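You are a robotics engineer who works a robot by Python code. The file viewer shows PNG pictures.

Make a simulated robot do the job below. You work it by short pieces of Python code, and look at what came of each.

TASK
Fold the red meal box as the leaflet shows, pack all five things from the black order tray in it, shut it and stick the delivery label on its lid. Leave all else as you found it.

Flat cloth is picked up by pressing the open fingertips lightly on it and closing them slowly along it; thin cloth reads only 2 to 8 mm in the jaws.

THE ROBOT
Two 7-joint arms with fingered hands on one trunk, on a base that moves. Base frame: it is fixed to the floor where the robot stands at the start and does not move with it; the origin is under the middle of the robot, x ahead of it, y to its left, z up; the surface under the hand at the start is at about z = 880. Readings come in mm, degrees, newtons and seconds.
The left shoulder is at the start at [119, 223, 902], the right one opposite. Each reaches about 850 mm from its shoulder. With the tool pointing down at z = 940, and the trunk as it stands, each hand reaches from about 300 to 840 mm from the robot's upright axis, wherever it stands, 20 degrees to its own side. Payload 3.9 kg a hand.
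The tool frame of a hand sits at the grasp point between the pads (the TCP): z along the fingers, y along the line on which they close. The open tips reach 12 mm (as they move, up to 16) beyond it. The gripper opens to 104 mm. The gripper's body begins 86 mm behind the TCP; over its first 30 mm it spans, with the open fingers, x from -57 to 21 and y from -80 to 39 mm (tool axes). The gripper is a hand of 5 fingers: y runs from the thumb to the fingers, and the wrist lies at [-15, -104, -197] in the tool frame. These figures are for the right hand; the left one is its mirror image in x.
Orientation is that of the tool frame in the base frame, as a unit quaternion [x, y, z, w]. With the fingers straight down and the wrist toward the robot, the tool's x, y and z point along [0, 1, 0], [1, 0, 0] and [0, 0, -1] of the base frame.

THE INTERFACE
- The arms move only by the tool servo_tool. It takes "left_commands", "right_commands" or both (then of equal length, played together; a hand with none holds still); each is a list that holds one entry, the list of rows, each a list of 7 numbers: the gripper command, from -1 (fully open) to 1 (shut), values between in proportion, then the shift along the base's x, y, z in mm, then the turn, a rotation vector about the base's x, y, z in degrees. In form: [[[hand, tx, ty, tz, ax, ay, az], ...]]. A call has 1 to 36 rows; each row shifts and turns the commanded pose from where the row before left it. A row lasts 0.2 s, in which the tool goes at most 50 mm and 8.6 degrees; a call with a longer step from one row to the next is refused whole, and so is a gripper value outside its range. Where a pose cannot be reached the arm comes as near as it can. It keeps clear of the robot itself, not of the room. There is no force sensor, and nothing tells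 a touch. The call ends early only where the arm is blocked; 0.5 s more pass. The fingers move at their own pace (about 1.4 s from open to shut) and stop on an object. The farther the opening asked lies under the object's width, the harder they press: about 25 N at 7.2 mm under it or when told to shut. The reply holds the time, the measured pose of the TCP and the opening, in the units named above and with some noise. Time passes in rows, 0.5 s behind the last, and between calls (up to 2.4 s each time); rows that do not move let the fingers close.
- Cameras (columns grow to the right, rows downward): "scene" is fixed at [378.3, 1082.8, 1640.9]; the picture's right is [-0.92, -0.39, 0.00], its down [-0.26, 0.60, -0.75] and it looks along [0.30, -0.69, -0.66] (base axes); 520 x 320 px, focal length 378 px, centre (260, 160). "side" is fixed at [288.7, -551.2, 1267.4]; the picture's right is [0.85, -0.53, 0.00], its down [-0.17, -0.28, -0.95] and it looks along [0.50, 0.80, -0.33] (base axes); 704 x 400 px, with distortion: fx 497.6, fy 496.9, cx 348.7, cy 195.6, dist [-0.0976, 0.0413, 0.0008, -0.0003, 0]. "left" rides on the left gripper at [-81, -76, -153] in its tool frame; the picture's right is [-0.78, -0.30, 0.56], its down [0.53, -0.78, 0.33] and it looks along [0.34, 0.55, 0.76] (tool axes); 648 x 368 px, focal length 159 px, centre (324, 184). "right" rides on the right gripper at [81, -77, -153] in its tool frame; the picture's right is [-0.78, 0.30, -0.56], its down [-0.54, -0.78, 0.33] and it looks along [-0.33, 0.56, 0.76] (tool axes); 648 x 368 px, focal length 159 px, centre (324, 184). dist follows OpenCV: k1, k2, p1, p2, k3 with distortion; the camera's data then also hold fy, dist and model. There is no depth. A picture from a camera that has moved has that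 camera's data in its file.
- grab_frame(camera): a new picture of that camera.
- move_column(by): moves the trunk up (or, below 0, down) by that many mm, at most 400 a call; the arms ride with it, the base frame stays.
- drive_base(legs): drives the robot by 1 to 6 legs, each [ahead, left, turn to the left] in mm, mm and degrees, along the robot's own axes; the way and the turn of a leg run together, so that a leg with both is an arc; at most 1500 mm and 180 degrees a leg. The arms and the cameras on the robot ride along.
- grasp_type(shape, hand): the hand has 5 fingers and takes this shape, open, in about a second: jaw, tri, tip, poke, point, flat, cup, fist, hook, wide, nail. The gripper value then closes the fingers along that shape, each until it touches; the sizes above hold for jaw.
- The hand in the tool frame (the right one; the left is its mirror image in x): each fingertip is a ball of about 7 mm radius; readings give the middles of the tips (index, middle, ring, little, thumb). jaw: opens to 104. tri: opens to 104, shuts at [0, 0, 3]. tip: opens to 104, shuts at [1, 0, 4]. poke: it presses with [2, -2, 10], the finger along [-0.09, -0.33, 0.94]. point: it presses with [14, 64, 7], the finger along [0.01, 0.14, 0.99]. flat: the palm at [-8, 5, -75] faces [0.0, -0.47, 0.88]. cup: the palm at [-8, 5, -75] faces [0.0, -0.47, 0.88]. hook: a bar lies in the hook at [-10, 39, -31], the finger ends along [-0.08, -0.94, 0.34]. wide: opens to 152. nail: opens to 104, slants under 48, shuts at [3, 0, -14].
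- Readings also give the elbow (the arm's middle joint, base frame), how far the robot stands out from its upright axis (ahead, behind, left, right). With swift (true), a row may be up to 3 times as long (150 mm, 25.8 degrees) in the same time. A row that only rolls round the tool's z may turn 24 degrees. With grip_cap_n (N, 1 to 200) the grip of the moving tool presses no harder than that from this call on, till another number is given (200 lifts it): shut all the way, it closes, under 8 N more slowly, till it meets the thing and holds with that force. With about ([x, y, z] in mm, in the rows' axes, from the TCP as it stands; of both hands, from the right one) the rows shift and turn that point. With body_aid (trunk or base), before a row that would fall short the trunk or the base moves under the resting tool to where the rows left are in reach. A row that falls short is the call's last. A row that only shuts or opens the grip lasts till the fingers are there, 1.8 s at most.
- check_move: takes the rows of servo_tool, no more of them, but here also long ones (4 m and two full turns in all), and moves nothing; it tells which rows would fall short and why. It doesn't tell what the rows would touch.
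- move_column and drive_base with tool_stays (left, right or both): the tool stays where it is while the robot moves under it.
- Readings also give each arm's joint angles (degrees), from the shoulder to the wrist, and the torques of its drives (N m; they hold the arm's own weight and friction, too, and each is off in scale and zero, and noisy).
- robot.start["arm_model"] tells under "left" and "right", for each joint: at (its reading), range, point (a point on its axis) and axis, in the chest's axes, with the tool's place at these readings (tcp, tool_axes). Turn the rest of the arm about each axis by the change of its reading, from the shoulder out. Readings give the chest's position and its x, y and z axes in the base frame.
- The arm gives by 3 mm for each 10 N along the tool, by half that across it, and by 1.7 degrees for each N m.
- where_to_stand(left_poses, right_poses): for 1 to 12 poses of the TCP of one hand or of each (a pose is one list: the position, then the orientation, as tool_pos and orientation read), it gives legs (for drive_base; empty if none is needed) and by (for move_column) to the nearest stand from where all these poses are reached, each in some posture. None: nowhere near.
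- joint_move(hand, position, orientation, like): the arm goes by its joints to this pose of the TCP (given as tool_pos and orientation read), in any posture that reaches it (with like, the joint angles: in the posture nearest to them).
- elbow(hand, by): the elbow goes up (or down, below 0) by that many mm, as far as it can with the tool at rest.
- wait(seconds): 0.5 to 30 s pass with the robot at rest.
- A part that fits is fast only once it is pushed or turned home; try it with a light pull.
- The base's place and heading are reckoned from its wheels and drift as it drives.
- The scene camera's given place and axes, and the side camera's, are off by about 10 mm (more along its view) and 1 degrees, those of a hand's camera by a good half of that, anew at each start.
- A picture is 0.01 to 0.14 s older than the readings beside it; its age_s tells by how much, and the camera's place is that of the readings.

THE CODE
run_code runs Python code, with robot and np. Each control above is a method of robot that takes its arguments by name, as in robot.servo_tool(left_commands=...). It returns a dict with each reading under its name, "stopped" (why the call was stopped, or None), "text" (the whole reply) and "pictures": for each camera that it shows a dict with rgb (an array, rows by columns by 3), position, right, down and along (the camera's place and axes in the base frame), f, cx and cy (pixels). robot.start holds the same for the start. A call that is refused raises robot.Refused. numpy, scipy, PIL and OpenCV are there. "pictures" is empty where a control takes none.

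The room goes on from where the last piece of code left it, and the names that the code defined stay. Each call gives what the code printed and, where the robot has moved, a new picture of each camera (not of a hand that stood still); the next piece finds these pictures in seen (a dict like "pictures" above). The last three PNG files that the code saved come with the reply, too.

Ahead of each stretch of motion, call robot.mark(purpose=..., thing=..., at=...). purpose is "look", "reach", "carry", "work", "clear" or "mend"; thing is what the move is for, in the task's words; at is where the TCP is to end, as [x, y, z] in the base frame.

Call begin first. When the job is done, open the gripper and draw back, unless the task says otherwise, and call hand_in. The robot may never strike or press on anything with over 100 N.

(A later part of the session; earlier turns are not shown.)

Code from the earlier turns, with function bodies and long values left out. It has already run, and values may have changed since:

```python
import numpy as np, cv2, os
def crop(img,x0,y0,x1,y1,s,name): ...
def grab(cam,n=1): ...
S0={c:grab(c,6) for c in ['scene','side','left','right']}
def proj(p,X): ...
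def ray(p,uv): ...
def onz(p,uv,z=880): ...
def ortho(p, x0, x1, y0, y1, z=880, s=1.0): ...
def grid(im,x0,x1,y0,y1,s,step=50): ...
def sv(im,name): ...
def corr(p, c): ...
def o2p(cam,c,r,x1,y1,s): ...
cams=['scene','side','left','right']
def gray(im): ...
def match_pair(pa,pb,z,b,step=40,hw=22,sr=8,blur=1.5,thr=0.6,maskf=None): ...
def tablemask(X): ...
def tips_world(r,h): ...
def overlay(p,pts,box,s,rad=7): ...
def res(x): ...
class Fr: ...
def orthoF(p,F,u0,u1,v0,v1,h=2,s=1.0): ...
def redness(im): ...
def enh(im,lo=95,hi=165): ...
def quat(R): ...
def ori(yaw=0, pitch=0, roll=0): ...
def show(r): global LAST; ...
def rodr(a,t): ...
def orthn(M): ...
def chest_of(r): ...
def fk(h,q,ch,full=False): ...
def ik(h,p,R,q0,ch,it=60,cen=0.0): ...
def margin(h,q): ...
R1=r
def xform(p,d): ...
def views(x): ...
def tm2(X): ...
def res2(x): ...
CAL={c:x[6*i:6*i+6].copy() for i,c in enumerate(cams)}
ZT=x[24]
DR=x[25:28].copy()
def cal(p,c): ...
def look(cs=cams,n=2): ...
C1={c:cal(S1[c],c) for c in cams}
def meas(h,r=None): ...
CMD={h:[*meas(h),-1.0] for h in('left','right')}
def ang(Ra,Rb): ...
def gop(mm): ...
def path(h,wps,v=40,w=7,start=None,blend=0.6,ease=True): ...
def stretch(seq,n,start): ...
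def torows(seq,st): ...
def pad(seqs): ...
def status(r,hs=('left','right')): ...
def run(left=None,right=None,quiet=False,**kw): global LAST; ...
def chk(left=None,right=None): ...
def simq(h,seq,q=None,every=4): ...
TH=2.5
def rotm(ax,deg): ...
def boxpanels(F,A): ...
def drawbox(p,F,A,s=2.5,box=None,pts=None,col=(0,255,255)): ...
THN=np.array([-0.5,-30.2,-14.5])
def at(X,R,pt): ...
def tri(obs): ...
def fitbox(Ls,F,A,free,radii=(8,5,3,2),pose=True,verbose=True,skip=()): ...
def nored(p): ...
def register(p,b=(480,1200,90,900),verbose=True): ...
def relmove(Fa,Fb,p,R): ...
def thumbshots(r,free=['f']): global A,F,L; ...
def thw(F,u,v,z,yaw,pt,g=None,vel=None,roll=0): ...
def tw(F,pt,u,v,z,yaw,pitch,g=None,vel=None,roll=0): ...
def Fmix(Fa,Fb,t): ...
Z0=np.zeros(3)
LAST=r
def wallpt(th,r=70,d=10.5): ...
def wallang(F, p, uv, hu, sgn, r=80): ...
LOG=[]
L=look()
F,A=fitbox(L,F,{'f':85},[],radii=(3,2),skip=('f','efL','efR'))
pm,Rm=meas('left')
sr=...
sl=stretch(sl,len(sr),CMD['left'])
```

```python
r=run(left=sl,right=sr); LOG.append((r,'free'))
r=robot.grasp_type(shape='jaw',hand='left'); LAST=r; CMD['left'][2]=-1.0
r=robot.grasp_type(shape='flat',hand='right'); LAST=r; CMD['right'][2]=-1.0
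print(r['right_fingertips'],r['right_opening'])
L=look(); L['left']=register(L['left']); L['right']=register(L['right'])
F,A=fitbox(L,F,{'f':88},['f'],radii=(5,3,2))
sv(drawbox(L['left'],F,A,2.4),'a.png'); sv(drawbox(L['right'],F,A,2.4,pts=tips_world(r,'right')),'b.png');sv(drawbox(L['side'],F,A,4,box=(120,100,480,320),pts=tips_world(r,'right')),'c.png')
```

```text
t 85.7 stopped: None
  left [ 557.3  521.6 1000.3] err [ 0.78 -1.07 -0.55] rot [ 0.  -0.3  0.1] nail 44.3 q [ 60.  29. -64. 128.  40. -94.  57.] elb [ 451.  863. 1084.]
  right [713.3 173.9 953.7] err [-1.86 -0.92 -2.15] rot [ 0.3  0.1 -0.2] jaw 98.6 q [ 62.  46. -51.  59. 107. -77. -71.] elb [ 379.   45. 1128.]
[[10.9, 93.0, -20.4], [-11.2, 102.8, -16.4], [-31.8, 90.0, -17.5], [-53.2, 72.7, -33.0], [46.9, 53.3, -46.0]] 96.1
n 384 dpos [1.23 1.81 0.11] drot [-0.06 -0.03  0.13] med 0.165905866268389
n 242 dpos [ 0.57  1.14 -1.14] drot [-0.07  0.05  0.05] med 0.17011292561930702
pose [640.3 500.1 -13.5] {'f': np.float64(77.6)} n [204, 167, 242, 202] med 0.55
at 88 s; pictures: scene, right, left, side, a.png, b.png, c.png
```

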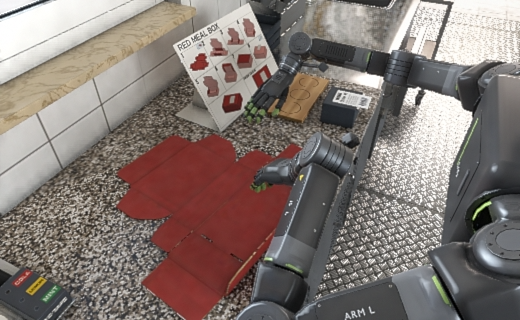

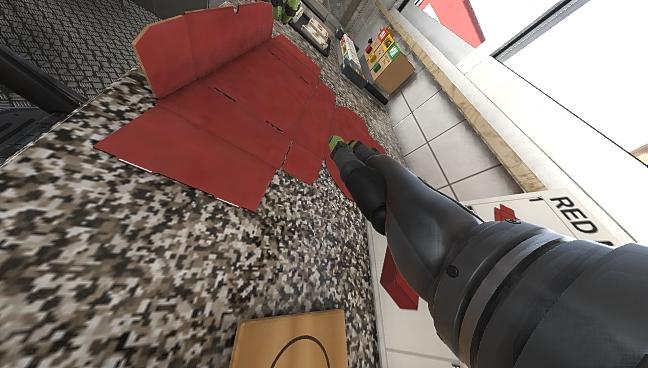

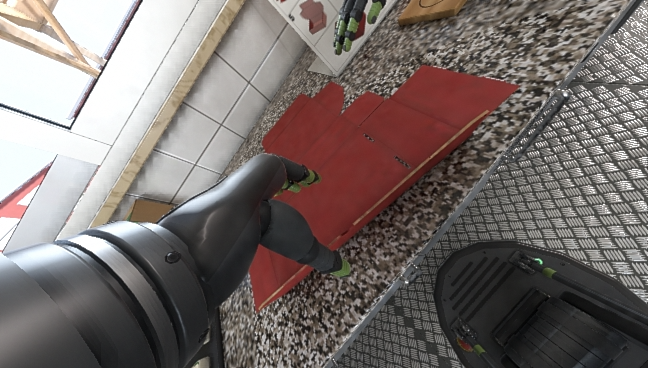

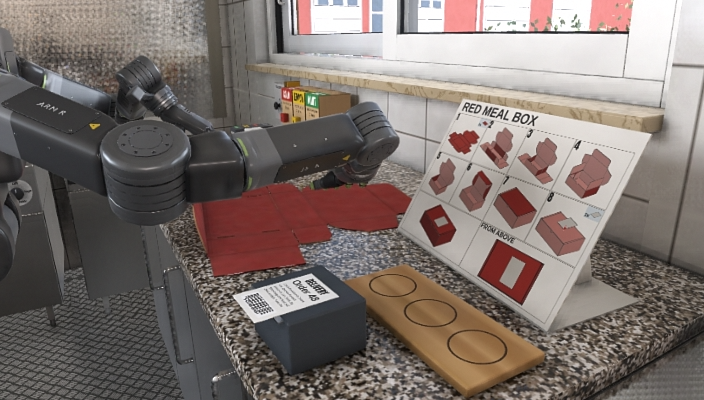

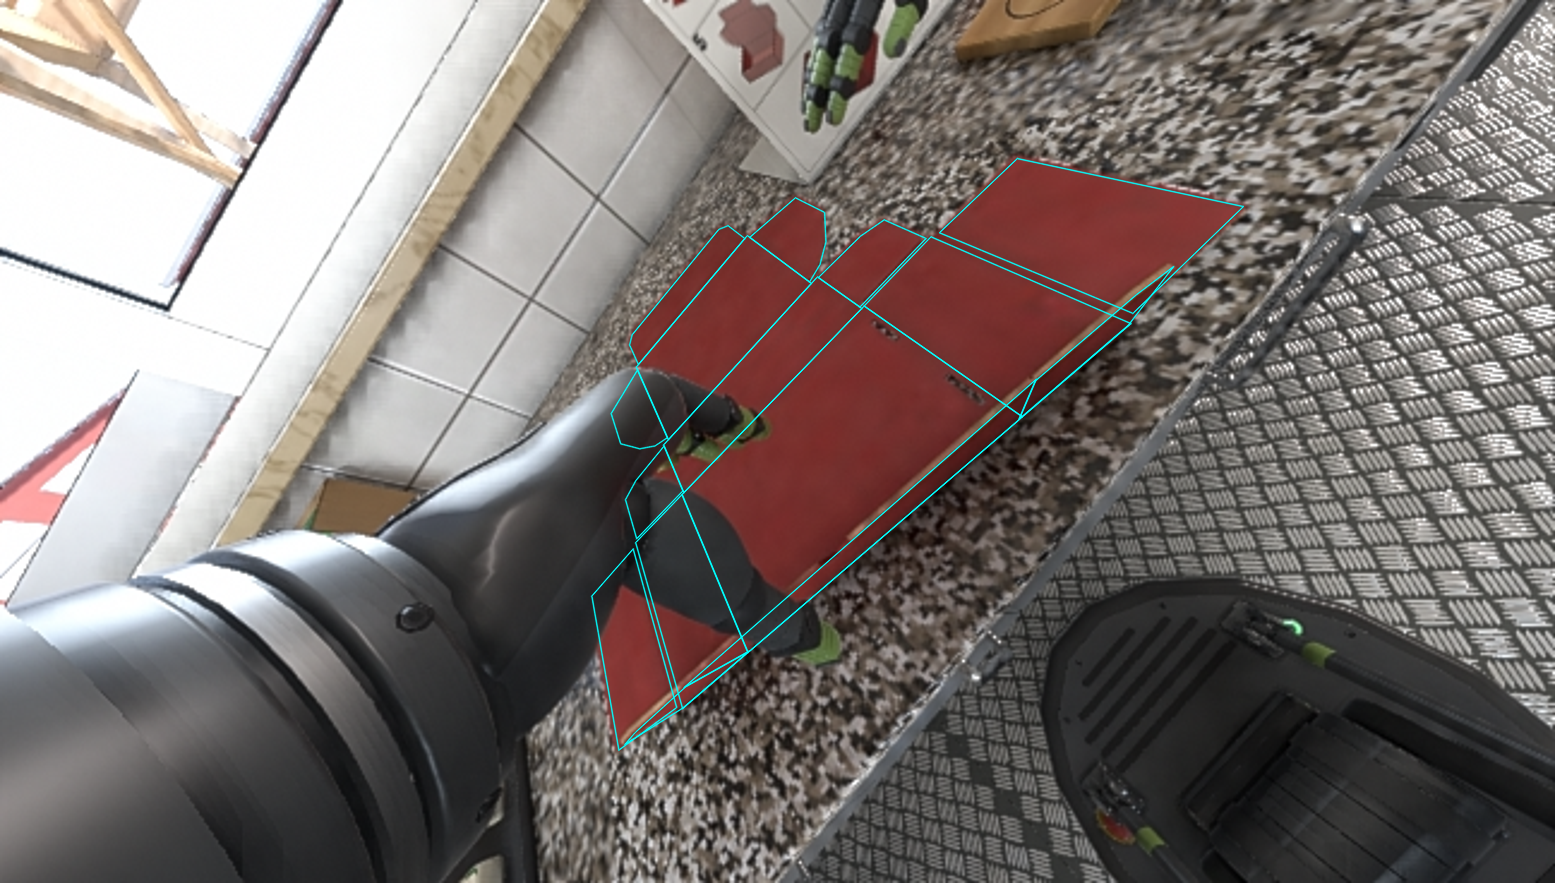

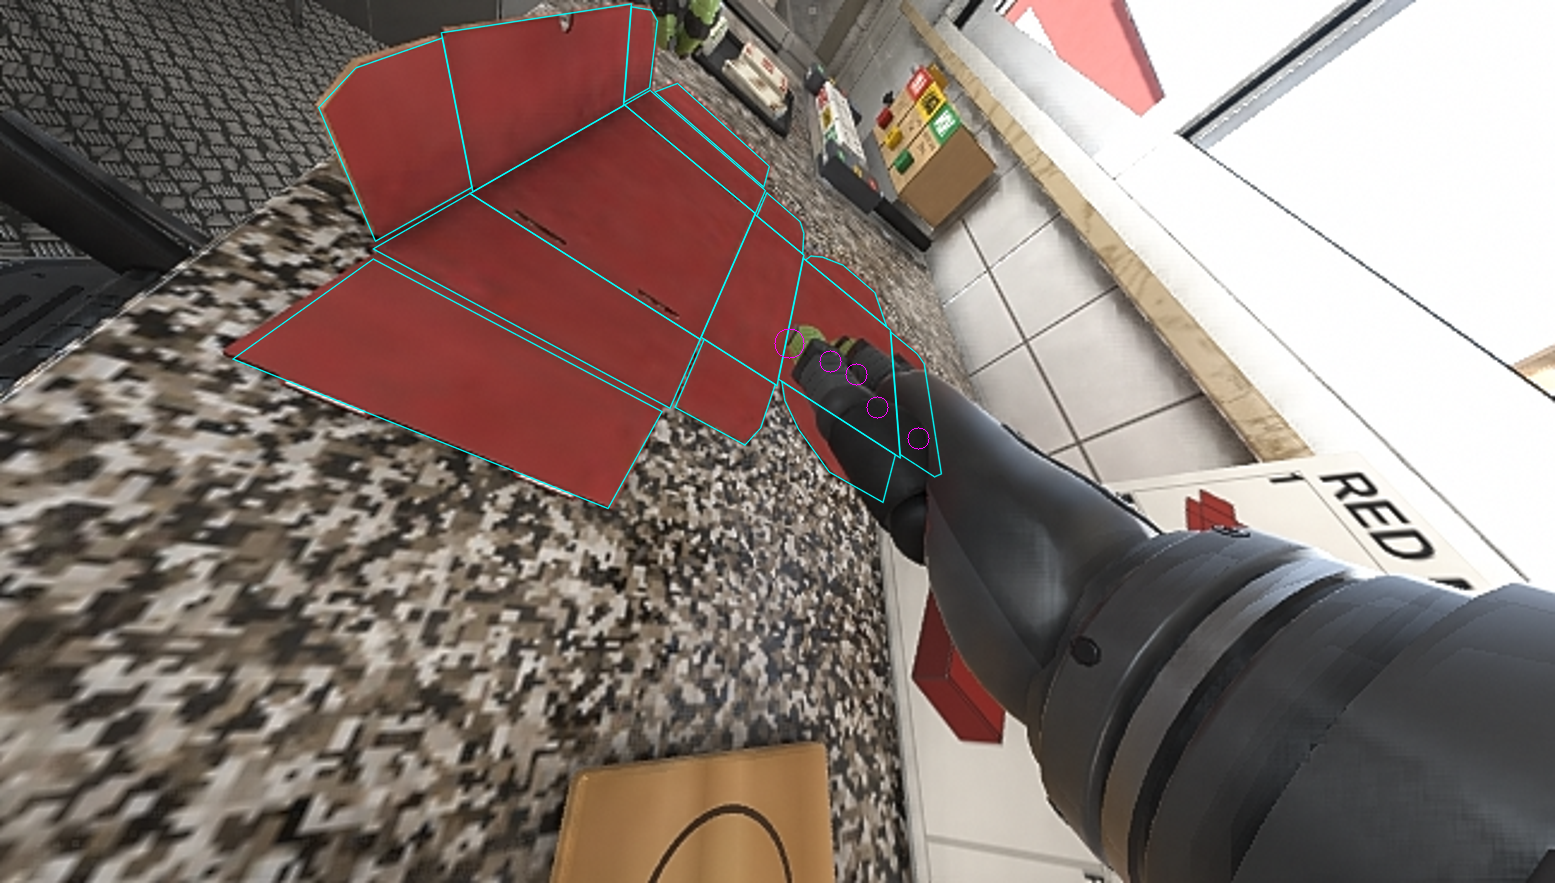

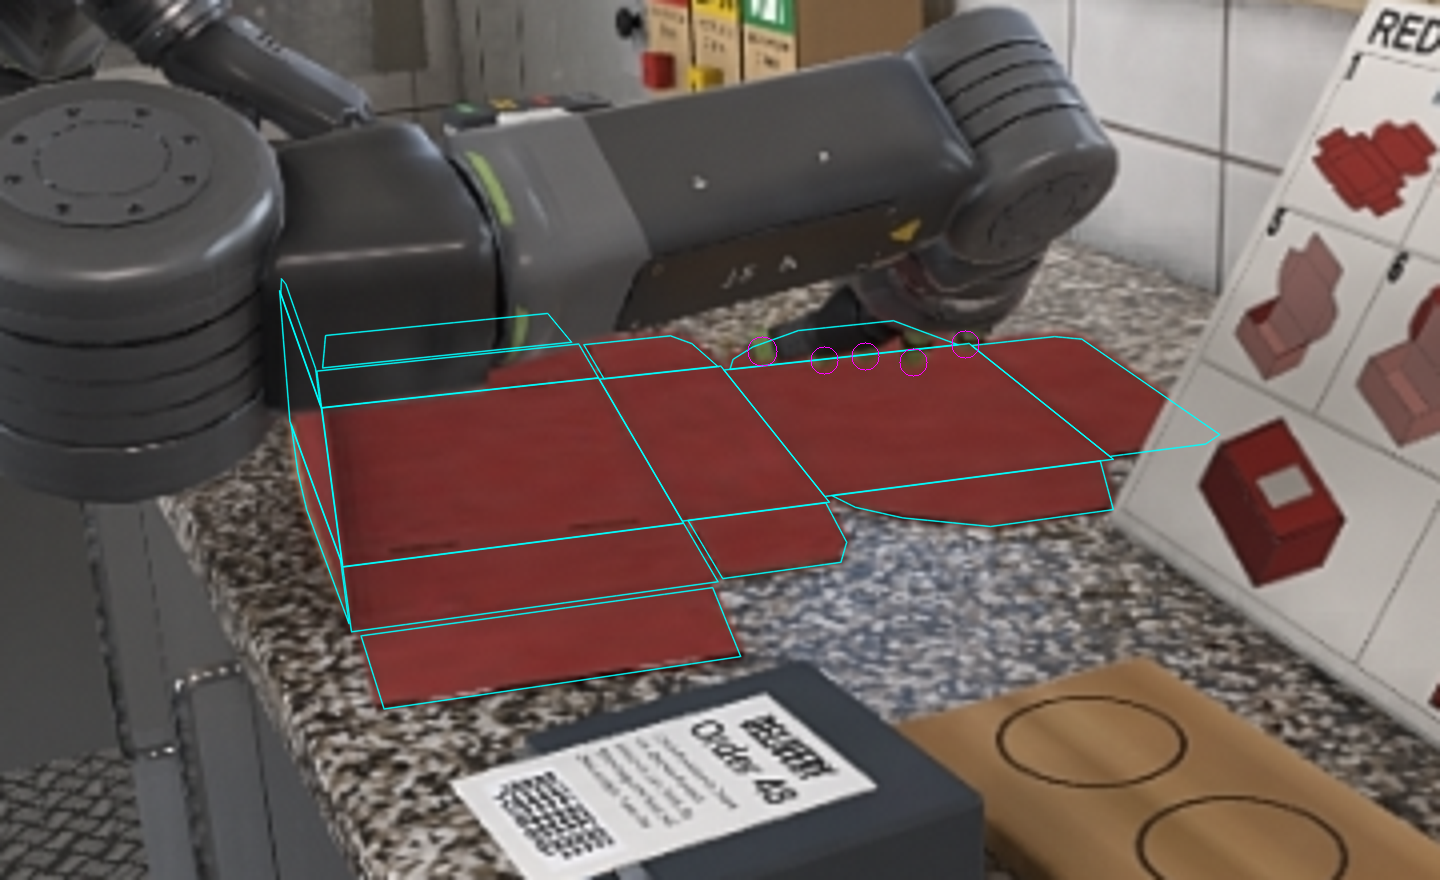

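```python
A={'f':78.5}
JAW_O=np.array([[6,59,3],[-11,59,4],[-28,60,0],[-43,57,-19],[0,-60,2.]]); JAW_S=np.array([[6,7,4],[-11,7,4],[-27,8,0],[-42,10,-12],[0,-8,3.]])
def jawtips(mm): t=mm/104; return JAW_O*t+JAW_S*(1-t)
FLAT=np.array(LAST['right_fingertips'],float)
NAIL=np.array([[1.2,29.1,-14.2],[-9.5,-4.3,-46.7],[-24.9,-6.5,-54.5],[-37.2,-8.4,-62.1],[0.7,-30.2,-14.5]])
POINT=np.array([[14,64,-1],[-10,-7.7,-52],[-25,-10.5,-57],[-37.8,-11,-62],[19,33.6,-27.]])
MCP=np.array([[10,18,-66],[-10,20,-66],[-28,15,-68],[-45,8,-73.]]); FL=[(45,24,19),(47,28,19),(44,26,18),(38,20,16)]
def handsph(tips,shape='jaw'):
    S=[]
    def cap(a,b,r0,r1,nm):
        a=np.array(a,float);b=np.array(b,float); n=int(np.linalg.norm(b-a)/7)+2
        for t in np.linspace(0,1,n): S.append((*(a+(b-a)*t),r0+(r1-r0)*t,nm))
    for i in range(4):
        m=MCP[i]; tp=tips[i]; l=FL[i]; d=tp-m; D=np.linalg.norm(d)
        bs=np.radians(np.linspace(0,100,101)); e=l[0]+l[1]*np.exp(1j*bs)+l[2]*np.exp(1j*bs*1.75); j=np.abs(np.abs(e)-D).argmin(); b=bs[j]; sc=D/abs(e[j])
        e1=d/D; e2=np.cross([1,0,0],e1); e2/=np.linalg.norm(e2); a0=-np.angle(e[j])
        f=lambda c:m+sc*(c.real*e1+c.imag*e2)
        p1=l[0]*np.exp(1j*a0); p2=p1+l[1]*np.exp(1j*(a0+b))
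        cap(m,f(p1),10,8,i);cap(f(p1),f(p2),8,7.5,i);cap(f(p2),tp,7.5,7.5,i)
    tp=tips[4]; cmc=np.array([4,-38,-92.])
    if shape=='nail': ip=np.array([0,-51,-20.]); mp=np.array([2,-46,-55.])
    else:
        if shape in('flat','point'): cmc=np.array([12,-32,-92.])
        d=tp-cmc; D=np.linalg.norm(d); e2=np.cross([1,0,0],d/D); bul=np.sqrt(max(0,106**2-D*D))*0.3*(0 if shape=='flat' else 1)
        ip=cmc+d*0.8+e2*bul*0.7; mp=cmc+d*0.47+e2*bul
    cap(cmc,mp,19,13,4);cap(mp,ip,11,10,4);cap(ip,tp,9.5,9.5,4)
    for i in range(4): cap(MCP[i],[MCP[i][0]*0.6-6,-38,-105],13,19,5)
    cap([-15,-42,-114],[-15,-65,-145],28,36,6);cap([-15,-65,-145],[-15,-104,-197],36,46,6)
    cap([15,-75,-155],[80,-82,-162],9,9,7);cap([84,-82,-161],[86,-85,-165],21,21,7)
    return np.array(S)
NM=['idx','mid','ring','lit','thumb','palm','wrist','cam']
def handw(h,S,p,R):
    X=S[:,:3].copy()
    if h=='left': X[:,0]*=-1
    return X@R.T+p
def polydist(X,poly):
    n=np.cross(poly[1]-poly[0],poly[2]-poly[1]); n/=np.linalg.norm(n); h=(X-poly[0])@n; ins=np.ones(len(X),bool); de=np.full(len(X),1e9)
    for a,b in zip(poly,np.roll(poly,-1,0)):
        e=b-a; ins&=(np.cross(e,X-a)@n>=0); t=np.clip((X-a)@e/(e@e),0,1); de=np.minimum(de,np.linalg.norm(X-a-t[:,None]*e,axis=1))
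    return np.where(ins,np.abs(h),de)
def clear(h,S,p,R,F,A,thr=6,other=None):
    X=handw(h,S,p,R); out=[]
    for n,poly in boxpanels(F,A).items():
        d=polydist(X,poly)-S[:,3]-1.1
        for k in range(8):
            m=S[:,4]==k
            if d[m].min()<thr: out.append(f'{NM[k]}-{n}:{d[m].min():.0f}')
    d=X[:,2]-ZT-S[:,3]
    if d.min()<thr: out.append(f'{NM[int(S[d.argmin(),4])]}-table:{d.min():.0f}')
    if other is not None:
        Y=handw(*other); D=np.linalg.norm(X[:,None]-Y[None],axis=2)-S[:,3][:,None]-other[1][:,3][None]; i,j=np.unravel_index(D.argmin(),D.shape)
        if D.min()<30: out.append(f'HANDS {NM[int(S[i,4])]}/{NM[int(other[1][j,4])]}:{D.min():.0f}')
    return ' '.join(out)
def drawhand(im,p,h,S,pp,R,s,box):
    for X,rr in zip(handw(h,S,pp,R),S[:,3]):
        u=proj(p,X)[0]; z=(X-p['position'])@p['along']
        if abs(u).max()<3000 and z>60: cv2.circle(im,(int((u[0]-box[0])*s),int((u[1]-box[1])*s)),int(rr*p['f']/z*s),(0,255,255),1)
    return im
SF=handsph(FLAT,'flat'); box=(220,10,380,210)
im=drawbox(L['scene'],None,A,6,box=box); im0=im.copy(); drawhand(im,L['scene'],'right',SF[::2],*meas('right'),6,box); drawhand(im,L['scene'],'left',handsph(jawtips(104))[::2],*meas('left'),6,box); sv(np.hstack([im0,im]),'a.png')
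p=C1['side']; box=(130,0,270,110); im=drawbox(p,None,A,7,box=box); im0=im.copy(); drawhand(im,p,'right',handsph(jawtips(104))[::2],*meas('right',R1),7,box); sv(np.hstack([im0,im]),'b.png')
```

```text
at 88 s; pictures: a.png, b.png
```

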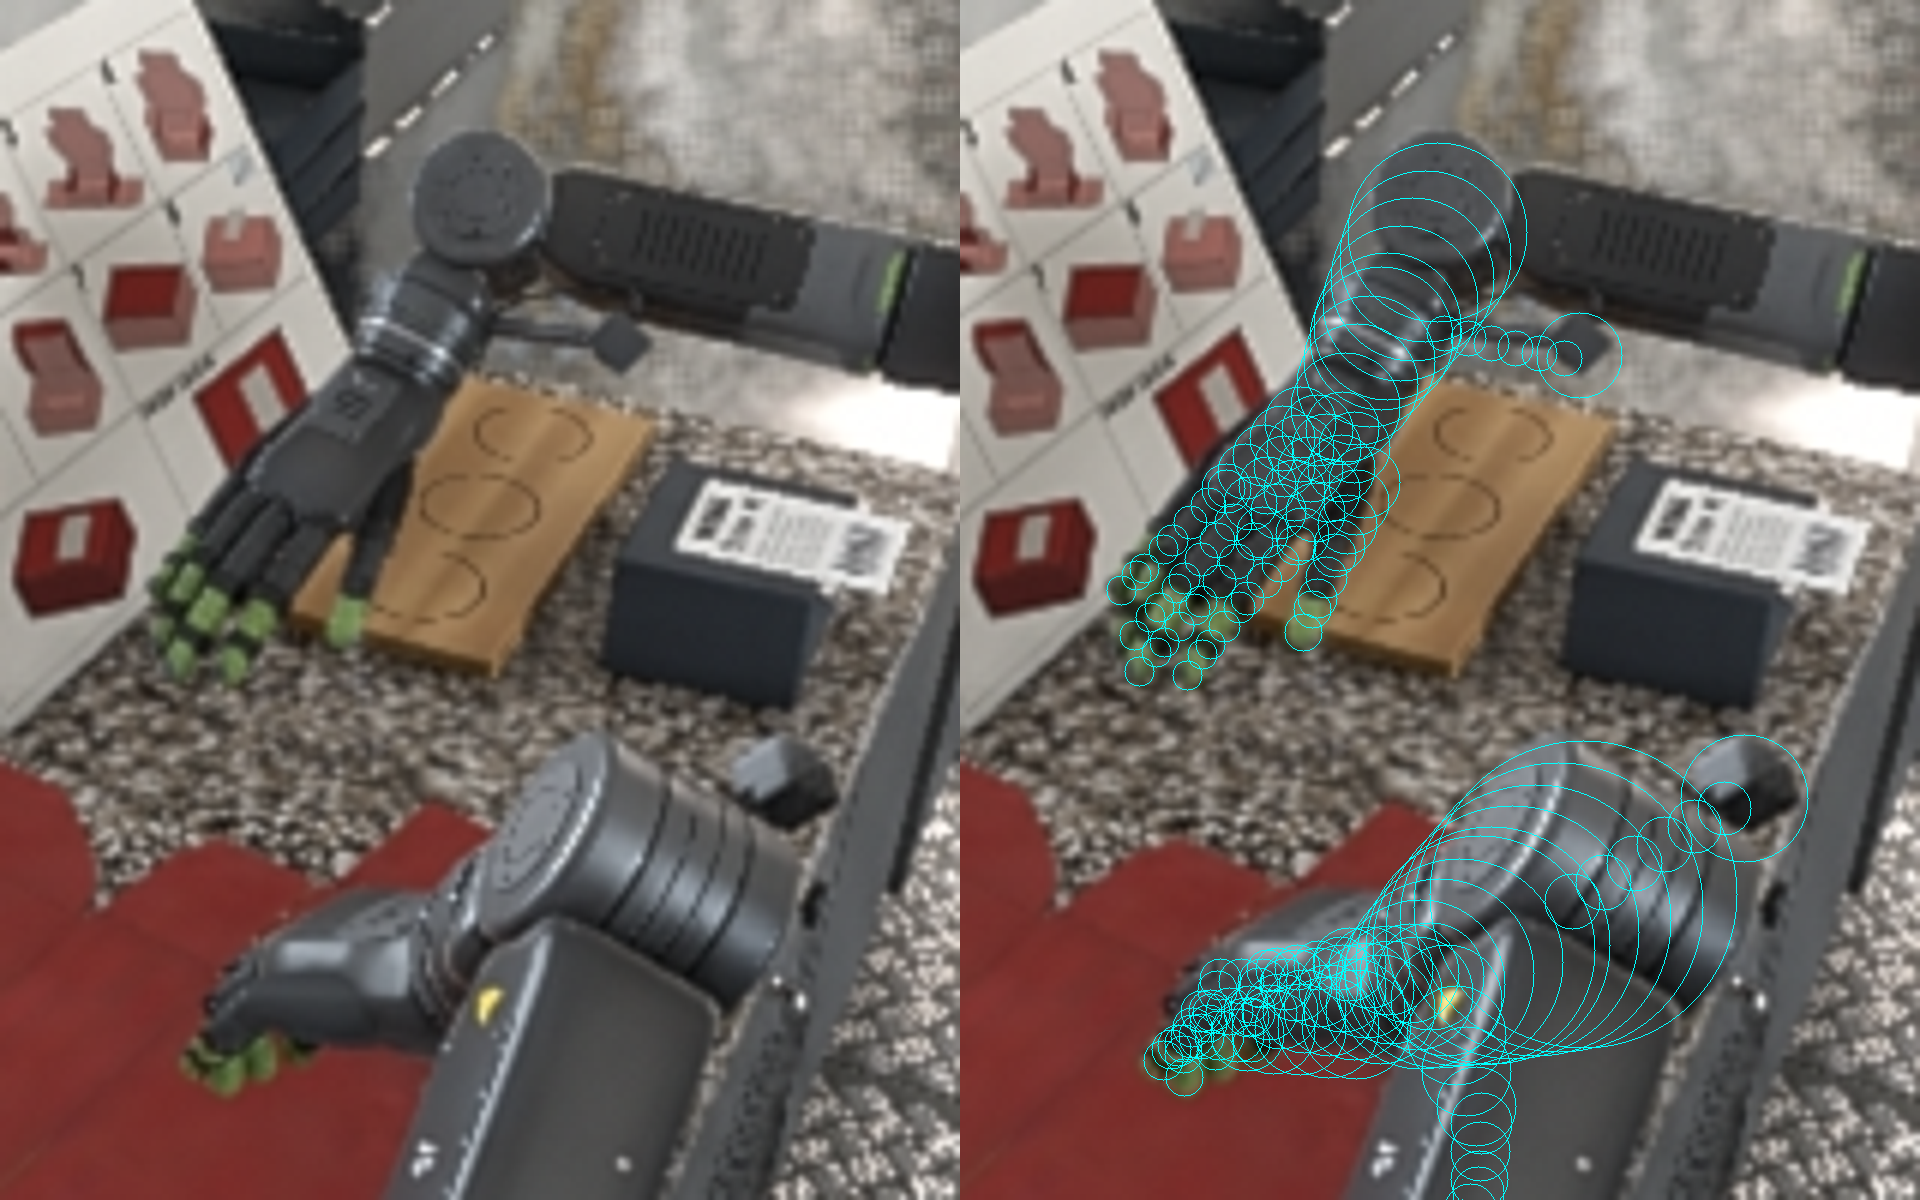

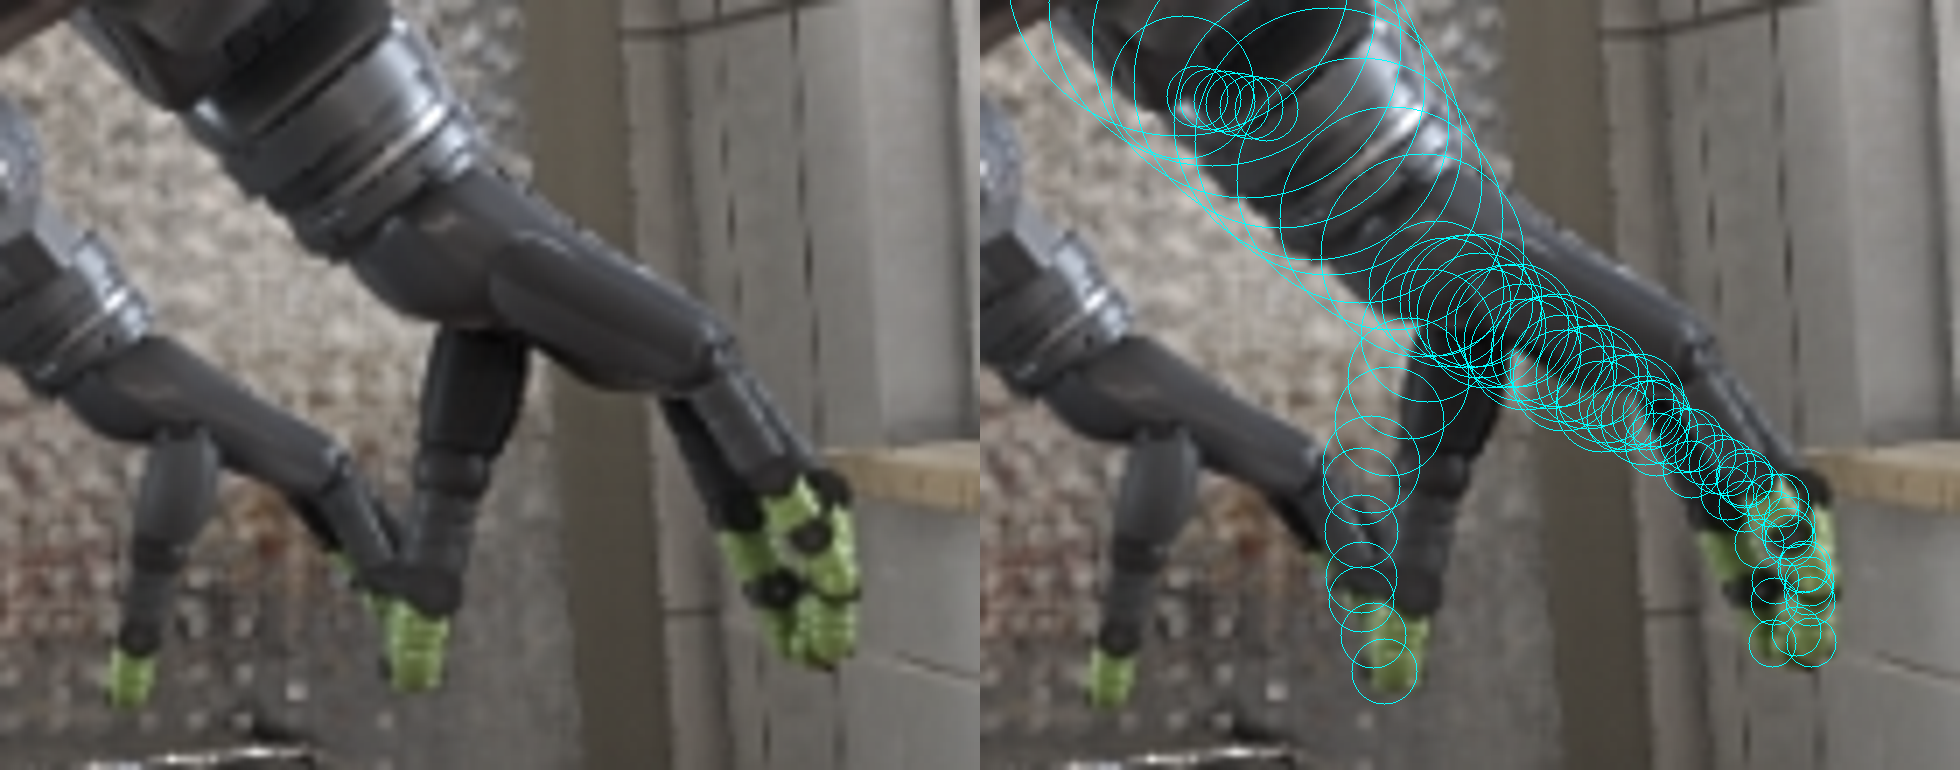

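```python
MCP=np.array([[10,28,-66],[-10,30,-67],[-28,26,-69],[-46,19,-74.]]); FL=[(40,24,18),(43,27,19),(40,25,18),(33,19,16)]
import inspect
def handsph(tips,shape='jaw'):
    S=[]
    def cap(a,b,r0,r1,nm):
        a=np.array(a,float);b=np.array(b,float); n=int(np.linalg.norm(b-a)/7)+2
        for t in np.linspace(0,1,n): S.append((*(a+(b-a)*t),r0+(r1-r0)*t,nm))
    for i in range(4):
        m=MCP[i]; tp=tips[i]; l=FL[i]; d=tp-m; D=np.linalg.norm(d)
        bs=np.radians(np.linspace(0,100,101)); e=l[0]+l[1]*np.exp(1j*bs)+l[2]*np.exp(1j*bs*1.75); j=np.abs(np.abs(e)-D).argmin(); b=bs[j]; sc=D/abs(e[j])
        e1=d/D; e2=np.cross([1,0,0],e1); e2/=np.linalg.norm(e2); a0=-np.angle(e[j])
        f=lambda c:m+sc*(c.real*e1+c.imag*e2)
        p1=l[0]*np.exp(1j*a0); p2=p1+l[1]*np.exp(1j*(a0+b))
        cap(m,f(p1),9.5,8,i);cap(f(p1),f(p2),8,7.5,i);cap(f(p2),tp,7.5,7.5,i)
    tp=tips[4]; cmc=np.array([4,-27,-92.])
    if shape=='nail': ip=np.array([0,-51,-20.]); mp=np.array([2,-43,-52.])
    else:
        if shape in('flat','point'): cmc=np.array([12,-25,-95.])
        d=tp-cmc; D=np.linalg.norm(d); e2=np.cross([1,0,0],d/D); bul=np.sqrt(max(0,101**2-D*D))*0.45*(0 if shape=='flat' else 1)
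        ip=cmc+d*0.8+e2*bul*0.6; mp=cmc+d*0.5+e2*bul
    cap(cmc,mp,17,12,4);cap(mp,ip,10.5,10,4);cap(ip,tp,9.5,9.5,4)
    for i in range(4): cap(MCP[i]+[0,-8,-2],[MCP[i][0]*0.6-6,-32,-106],13,21,5)
    cap([-15,-42,-116],[-15,-65,-145],27,34,6);cap([-15,-65,-145],[-15,-104,-197],34,50,6)
    cap([15,-78,-160],[80,-82,-162],9,9,7);cap([86,-82,-161],[88,-85,-165],19,19,7)
    return np.array(S)
SF=handsph(FLAT,'flat')
p=C1['side']; box=(130,0,270,110); im=drawbox(p,None,A,7,box=box); drawhand(im,p,'right',handsph(jawtips(104))[::2],*meas('right',R1),7,box); sv(im,'b.png')
class Fg(Fr):
    def __init__(s,R,o,a=0): s.R=R; s.o=o; s.a=a
def tilt(F,deg,a=(78,299),b=(305,192)):
    a=np.array([*a,0.]);b=np.array([*b,0.]); ax=(b-a)/np.linalg.norm(b-a); Rt=rotm(ax,-deg)
    return Fg(F.R@Rt,F.w(a-Rt@a),F.a)
def inF(Fx,p,R): return Fx.w(p),Fx.R@R
F2=Fr(618,512,-19,ZT); FT=tilt(F2,12)
pinch=(np.array([-95.,-68,36]),ori(0,11))
print('P lift',FT.w(pinch[0])-F2.w(pinch[0]),'wall end',FT.w([150,-100,0])[2]-ZT,'dust',FT.w([240,-192,0])[2]-ZT)
for mm in (60,3): print('pinch',mm,clear('left',handsph(jawtips(mm)),*inF(F,*pinch),F,A))
THF=FLAT[4]
def backpt(th,r=62,d=11): t=np.radians(th); return 87+r*np.cos(t)+d*np.sin(t), TH/2+r*np.sin(t)-d*np.cos(t)
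for v in (-250,-200,-150,-100):
    w=tw(F2,THF,146,v,27,92,12); print('insert',v,clear('right',SF,w[0],w[1],FT,A,other=('left',handsph(jawtips(3)),*inF(FT,*pinch))))
hold=tw(F2,Z0,-64,-68,12,0,-2); SH=handsph(jawtips(55)); print('hold',clear('left',SH,hold[0],hold[1],F2,{'f':88}))
for th in (33,50,70,90,110,122,132):
    u,z=backpt(th); w=tw(F2,THF,u,-100,z,92,12); B={'f':88,'b':th}
    print(th,'R:',clear('right',SF,w[0],w[1],F2,B,other=('left',SH,hold[0],hold[1])),'| L:',clear('left',SH,hold[0],hold[1],F2,B))
```

```text
P lift [11.41 11.71 83.57] wall end 68.65569630769971 dust 77.9794628096106
pinch 60 
pinch 3 idx-f:-1 mid-f:-1 ring-f:-0 lit-f:2 thumb-f:-0
insert -250 ring-table:-1
insert -200 ring-table:-1
insert -150 ring-table:-1
insert -100 palm-dR:-5 wrist-dR:5 ring-table:-1
hold idx-base:-3 mid-base:-3 ring-base:1 thumb-base:5 thumb-f:-7 mid-table:-1
33 R: thumb-b:-2 thumb-lid:-0 thumb-ebR:-2 thumb-dR:-5 palm-dR:-10 wrist-dR:-12 ring-table:-2 | L: idx-base:-3 mid-base:-3 ring-base:1 thumb-base:5 thumb-f:-7 mid-table:-1
50 R: thumb-b:0 thumb-lid:3 thumb-ebR:3 thumb-dR:3 palm-dR:5 wrist-dR:4 | L: idx-base:-3 mid-base:-3 ring-base:1 thumb-base:5 thumb-f:-7 mid-table:-1
70 R: thumb-b:0 | L: idx-base:-3 mid-base:-3 ring-base:1 thumb-base:5 thumb-f:-7 mid-table:-1
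90 R: thumb-b:0 | L: idx-base:-3 mid-base:-3 ring-base:1 thumb-base:5 thumb-f:-7 mid-table:-1
110 R: thumb-b:0 | L: idx-base:-3 mid-base:-3 ring-base:1 thumb-base:5 thumb-f:-7 mid-table:-1
122 R: thumb-b:0 | L: idx-base:-3 mid-base:-3 ring-base:1 thumb-base:5 thumb-f:-7 mid-table:-1
132 R: thumb-b:0 | L: idx-base:-3 mid-base:-3 ring-base:1 thumb-base:5 thumb-f:-7 wrist-t:-8 mid-table:-1
at 88 s; pictures: b.png
```

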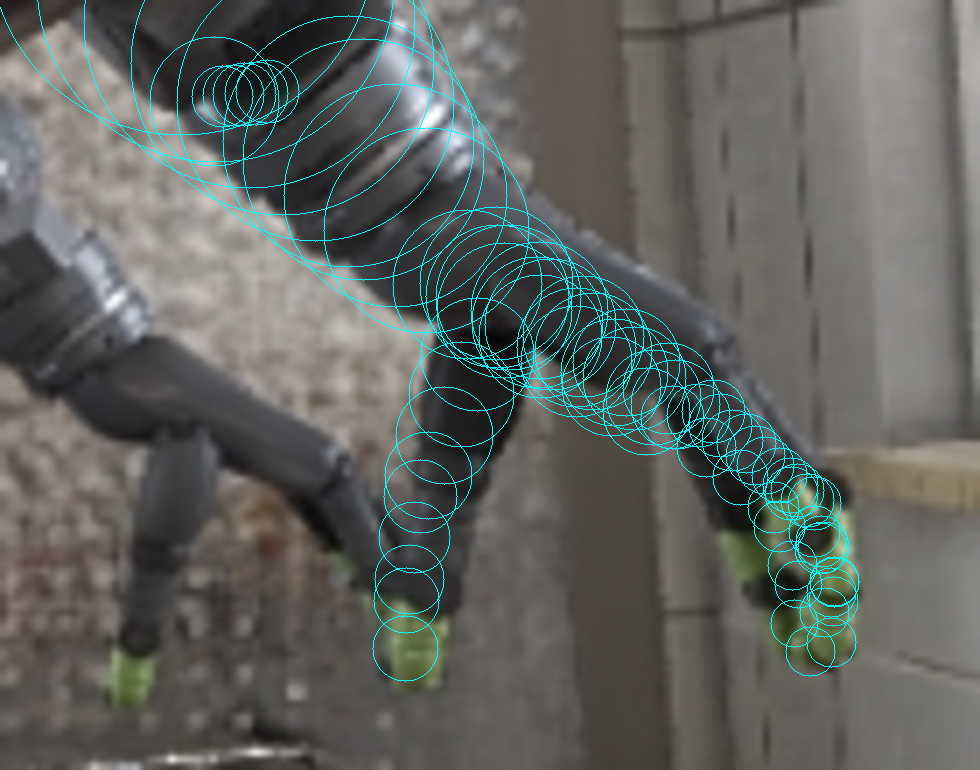

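```python
MCP=MCP+np.array([0,2,-4]); SF=handsph(FLAT,'flat')
FT=tilt(F2,13)
pp,Rp=inF(F,*pinch)
robot.mark(purpose='reach',thing='front wall of the red meal box',at=pp.tolist())
sl=path('left',[(pp+[-8,0,68],Rp,gop(55),25),(pp,Rp,gop(45),16)])
sl+=[[pp,Rp,1.0]]
lift=path('left',[(*inF(tilt(F,3),*pinch),None),(*inF(tilt(Fmix(F,F2,0.5),8),*pinch),None),(*inF(FT,*pinch),None)],v=12,start=sl[-1])
sr=path('right',[tw(F2,THF,146,-285,27,92,20)],v=15)
ins=path('right',[tw(F2,THF,146,-108,24,92,20)],v=25,start=sr[-1])
for w in (sr[-1],ins[len(ins)//2],ins[-1]): print(clear('right',SF,w[0],w[1],FT,A,thr=10))
simq('left',sl+lift); simq('right',sr+ins); chk(left=sl+lift,right=sr+ins)
```

```text
ring-table:5
ring-table:4
ring-table:2
0 [552. 513. 998.] [ 64.  30. -71. 129.  39. -92.  64.] 0.1 0.0 elb [ 460.  861. 1106.]
4 [526. 456. 968.] [  63.   17.  -86.  128.   17. -103.   84.] 0.1 0.0 elb [ 475.  789. 1083.]
8 [532. 456. 917.] [ 45.  17. -78. 124.   2. -98.  72.] 0.1 0.0 elb [ 419.  794. 1006.]
12 [532. 461. 944.] [ 38.  15. -66. 127.   3. -99.  62.] 0.1 0.0 elb [393. 787. 980.]
16 [523. 479. 983.] [ 47.  23. -64. 133.  20. -98.  68.] 0.1 0.0 elb [ 422.  825. 1022.]
19 [ 519.  492. 1007.] [ 59.  30. -69. 136.  33. -91.  77.] 0.1 0.0 elb [ 446.  864. 1082.]
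0 [714. 173. 949.] [ 59.  45. -47.  58. 104. -79. -72.] 0.0 0.0 elb [ 383.   51. 1114.]
4 [706. 160. 894.] [ 50.  39. -31.  49. 100. -83. -84.] 0.0 0.0 elb [ 377.   71. 1072.]
8 [698. 148. 846.] [ 49.  33. -20.  34.  95. -87. -99.] 0.1 0.0 elb [ 388.   96. 1057.]
12 [723. 222. 845.] [ 47.  27. -19.  40.  90. -82. -91.] 0.0 0.0 elb [ 397.  126. 1039.]
16 [752. 305. 844.] [ 50.  19. -23.  39.  87. -76. -87.] 0.0 0.0 elb [ 419.  169. 1038.]
17 [756. 316. 843.] [ 50.  18. -23.  39.  86. -75. -87.] 0.0 0.0 elb [ 423.  175. 1039.]
20 rows: every row is in reach
left fingertips at the last pose, as now bent (base frame): [[568.0, 469.0, 1010.0], [578.0, 483.0, 1007.0], [583.0, 500.0, 1008.0], [586.0, 518.0, 1023.0], [462.0, 508.0, 1001.0]]
right fingertips at the last pose, as now bent (base frame): [[769.0, 397.0, 899.0], [793.0, 401.0, 897.0], [811.0, 385.0, 898.0], [825.0, 354.0, 899.0], [727.0, 363.0, 906.0]]
at 88 s; pictures: scene, side
```

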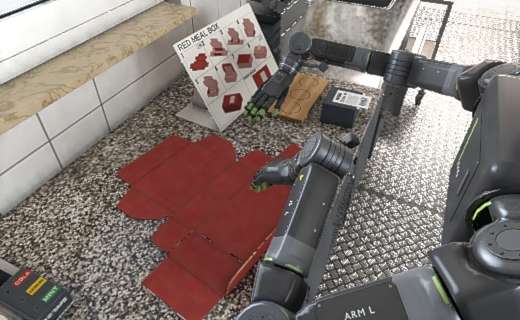

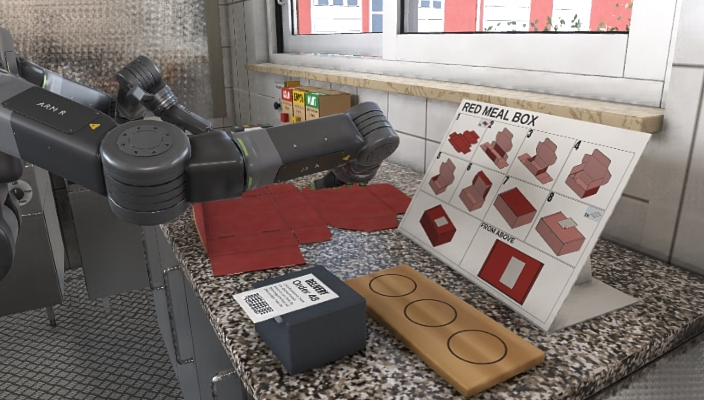

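```python
P0={c:xform(corr(S0[c],CAL[c]),DR) for c in cams}
a=drawbox(P0['side'],None,A,7,box=(220,255,380,385)); b_=drawbox(P0['right'],None,A,10,box=(255,160,335,251)); sv(np.hstack([a,b_]),'a.png')
sv(drawbox(P0['scene'],None,A,14,box=(305,75,390,135)),'b.png')
```

```text
at 88 s; pictures: a.png, b.png
```

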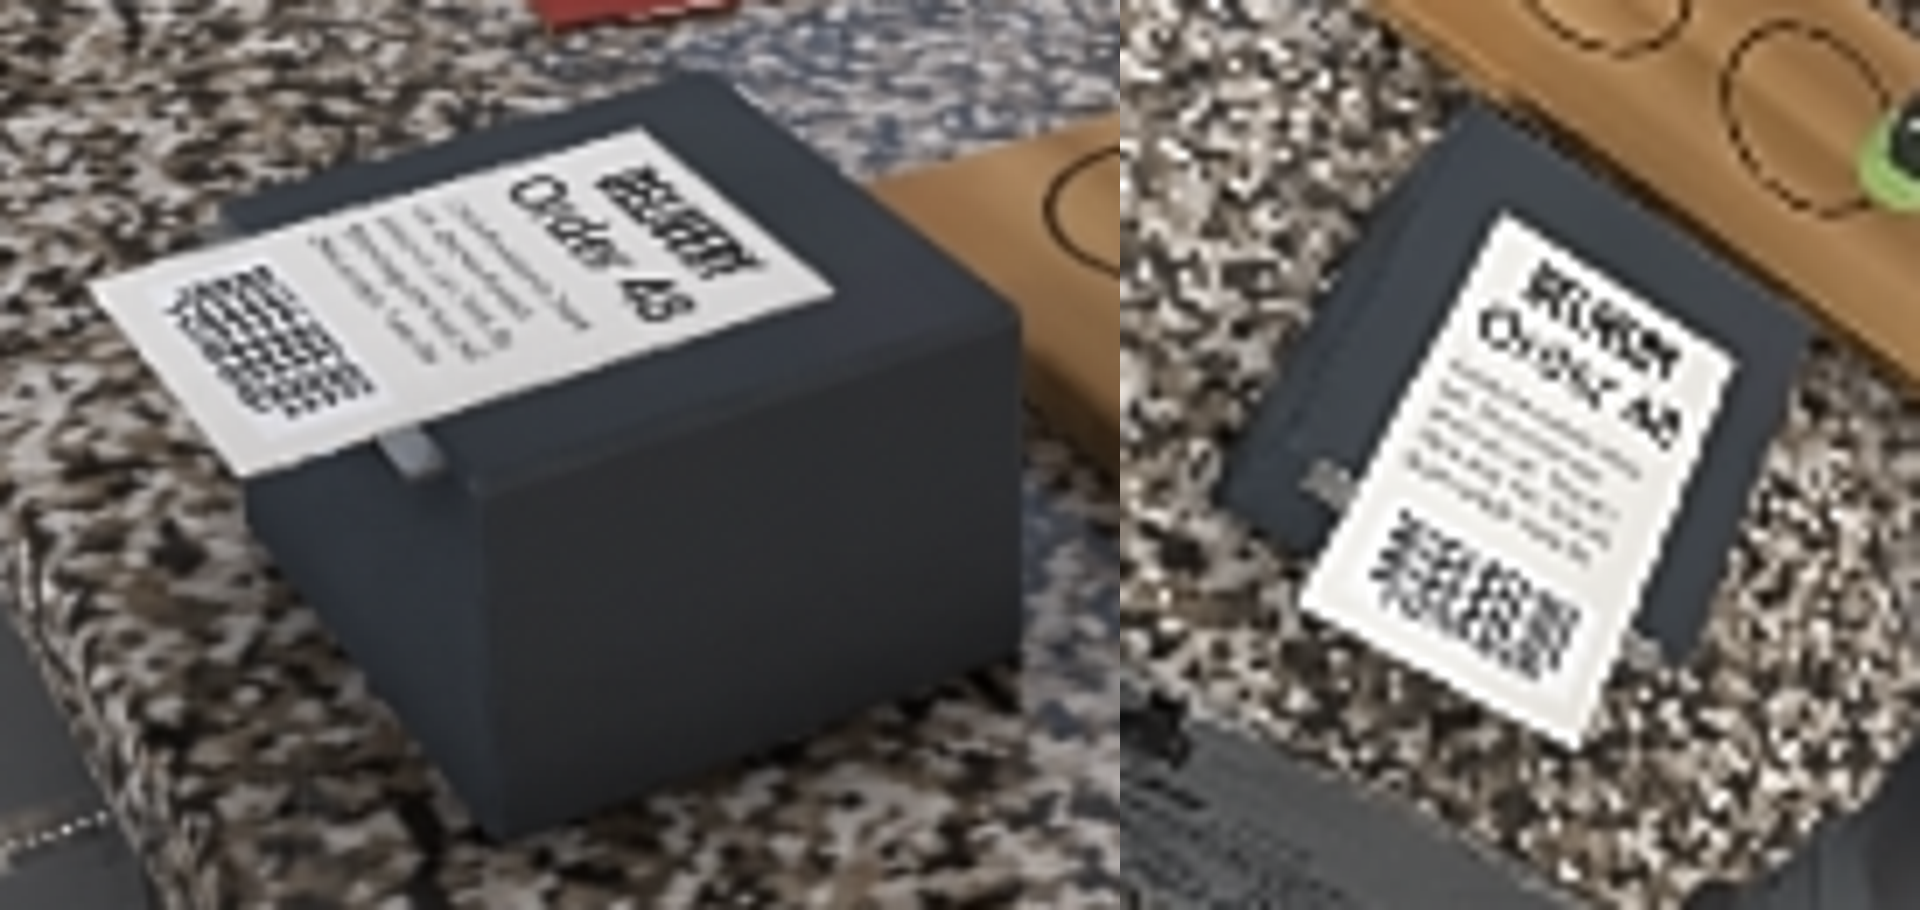

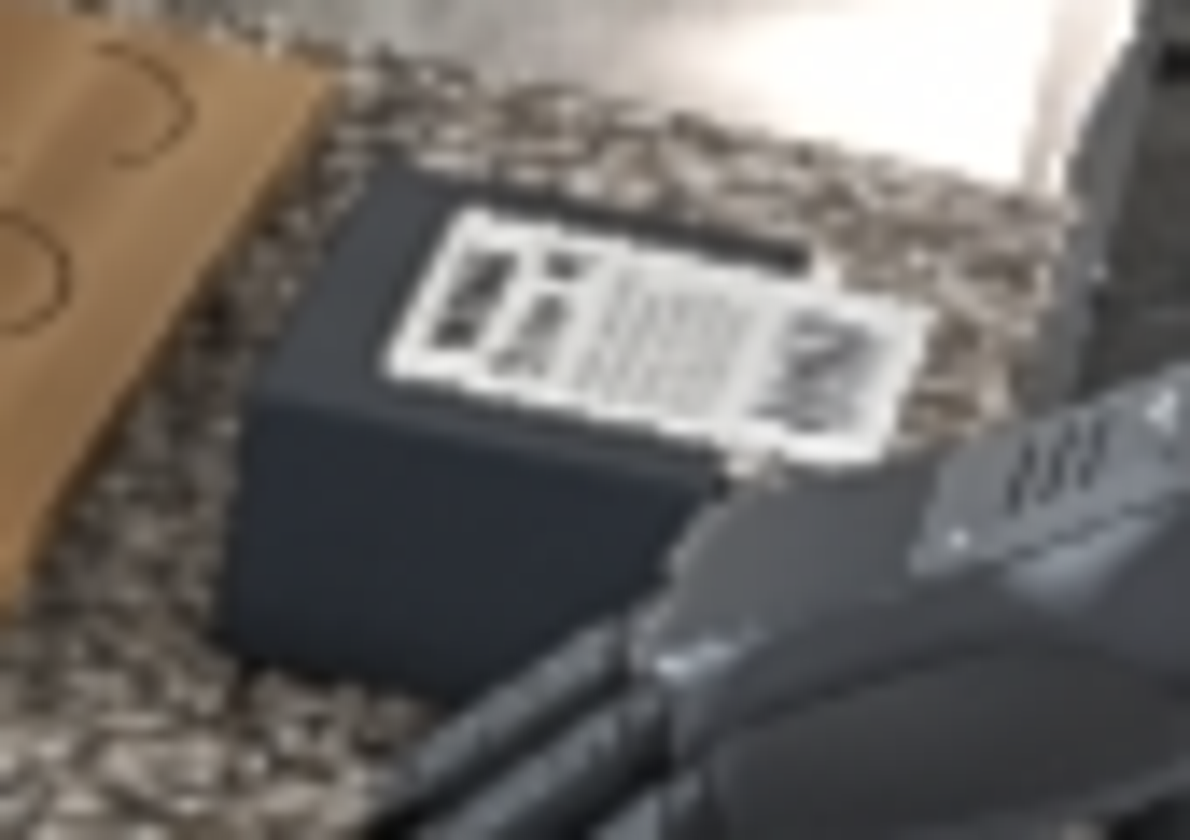

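```python
sd=lambda x,y:(P0['side'],(220+x/7,255+y/7)); rt=lambda x,y:(P0['right'],(255+(x-1120)/10,160+y/10)); sc=lambda x,y:(P0['scene'],(305+x/14,75+y/14))
LAB=[]
for o in [[sd(88,285),rt(1298,606),sc(878,462)],[sd(240,478),rt(1580,750),sc(940,312)],[sd(836,292),rt(1742,358),sc(462,206)],[sd(642,126),rt(1502,210),sc(380,376)]]:
    X,e=tri(o); LAB.append(X); print(X,e)
LAB=np.array(LAB)
print(tri([sd(685,68),rt(1480,105),sc(255,385)]),tri([sd(1020,312),rt(1812,322),sc(385,160)]),tri([sd(478,482),rt(1680,668)]))
print('leaflet top-left',tri([(P0['side'],(463,98.5)),(P0['scene'],(173,44.5))]),'top-right',tri([(P0['side'],(652,134)),(P0['scene'],(249.5,3))]),onz(P0['side'],[(398,230),(547,332)],ZT))
```

```text
[458.17  18.03 957.79] [array([-0.2, -0.8]), array([0.6, 0.1]), array([-0. ,  0.4])]
[457.94 -57.09 956.3 ] [array([-0.1,  0.1]), array([-0.1,  0.2]), array([-0.2, -0.1])]
[572.62 -58.02 957.44] [array([ 0.8, -0.5]), array([-0.3,  0.3]), array([ 0.1, -0. ])]
[573.03  20.43 956.07] [array([-0.2,  0.4]), array([-0.2,  0.1]), array([-0.2, -0.3])]
(array([595.75,  39.27, 957.06]), [array([ 1.6, -0.9]), array([-0.4,  0.1]), array([0.5, 0.2])]) (array([597.78, -76.95, 954.22]), [array([-0.5, -0.2]), array([0. , 0.4]), array([-0.4, -0.1])]) (array([490.55, -76.02, 953.79]), [array([-1.2,  0.8]), array([ 0.4, -0.5])])
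leaflet top-left (array([1025.25,  206.32, 1147.08]), [array([ 0.2, -0.4]), array([0.1, 0.3])]) top-right (array([ 966.14, -210.02, 1145.33]), [array([-0.4,  0.7]), array([-0.1, -0.3])]) [[ 884.28  232.64  880.85]
 [ 827.12 -184.05  880.85]]
at 88 s; pictures: none, as the robot has not moved
```

```python
OBS={'disp':((456,-78,880),(599,41,958)),'board':((648,-255,880),(797,74,899)),'tray':((518,918,880),(850,1230,925)),'drinks':((893,843,880),(1230,1400,945))}
LEAF=np.array([[882,230,881],[827,-184,881],[966,-210,1145],[1025,206,1147.]])
def envclear(h,S,p,R,elbow=None,thr=25):
    X=handw(h,S,p,R); rad=S[:,3]; nm=[NM[int(k)] for k in S[:,4]]
    if elbow is not None:
        wr=p+R@np.array([-15 if h=='right' else 15,-104,-197.]); X=np.r_[X,np.linspace(wr,elbow,12)]; rad=np.r_[rad,np.linspace(45,62,12)]; nm+=['forearm']*12
    out=[]
    for n,(lo,hi) in OBS.items():
        d=np.linalg.norm(np.maximum(np.maximum(np.array(lo)-X,X-np.array(hi)),0),axis=1)-rad
        if d.min()<thr: out.append(f'{nm[d.argmin()]}-{n}:{d.min():.0f}')
    d=polydist(X,LEAF)-rad
    if d.min()<thr: out.append(f'{nm[d.argmin()]}-leaflet:{d.min():.0f}')
    return ' '.join(out)
def sweep(h,seq,S,Fs,As,other=None,thr=6,q=None,qev=4):
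    q=np.array(LAST[h+'_joint angles']) if q is None else q; ch=chest_of(LAST)
    for i,(p,R,g) in enumerate(seq):
        q,e,a=ik(h,p,R,q,ch,it=12,cen=0.15); el=fk(h,q,ch,True)[2][3]
        Si=S(g) if callable(S) else S; Fi=Fs(i) if callable(Fs) else Fs; Ai=As(i) if callable(As) else As; o=other(i) if callable(other) else other
        s=clear(h,Si,p,R,Fi,Ai,thr,o)+' '+envclear(h,Si,p,R,el)
        bad=e>2 or margin(h,q)<5
        if s.strip() or bad or i%qev==0 or i==len(seq)-1: print(i,p.round(0),q.round(0) if (bad or i%qev==0 or i==len(seq)-1) else '','SHORT %.0f'%e if e>2 else '',s)
    return q
sr=path('right',[tw(F2,THF,150,-262,58,90,17)],v=15)
ins=path('right',[tw(F2,THF,148,-205,36,91,19),tw(F2,THF,146,-108,25,92,20)],v=25,start=sr[-1])
q=sweep('right',sr,SF,F,A); q=sweep('right',ins,SF,FT,A,q=q,thr=12)
for t in (3,8,13): print(clear('right',SF,*sr[-1][:2],tilt(Fmix(F,F2,t/13),t),A,thr=15))
```

```text
0 [714. 174. 949.] [ 59.  45. -47.  58. 104. -79. -72.]   
4 [709. 167. 898.] [ 50.  40. -31.  51.  99. -81. -82.]   
6 [707. 165. 879.] [ 47.  37. -26.  47.  98. -82. -86.]   
0 [710. 175. 875.] [ 47.  36. -25.  47.  96. -82. -86.]   
1 [717. 196. 867.]    forearm-disp:23
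2 [723. 217. 859.]    forearm-disp:21
3 [730. 238. 854.]   ring-table:12 
4 [738. 261. 851.] [ 48.  25. -24.  43.  91. -78. -86.]  ring-table:9 
5 [745. 283. 848.]   ring-table:7 
6 [752. 305. 846.]   ring-table:4 
7 [756. 316. 844.] [ 50.  19. -24.  39.  87. -74. -86.]  ring-table:3
at 88 s; pictures: none, as the robot has not moved
```

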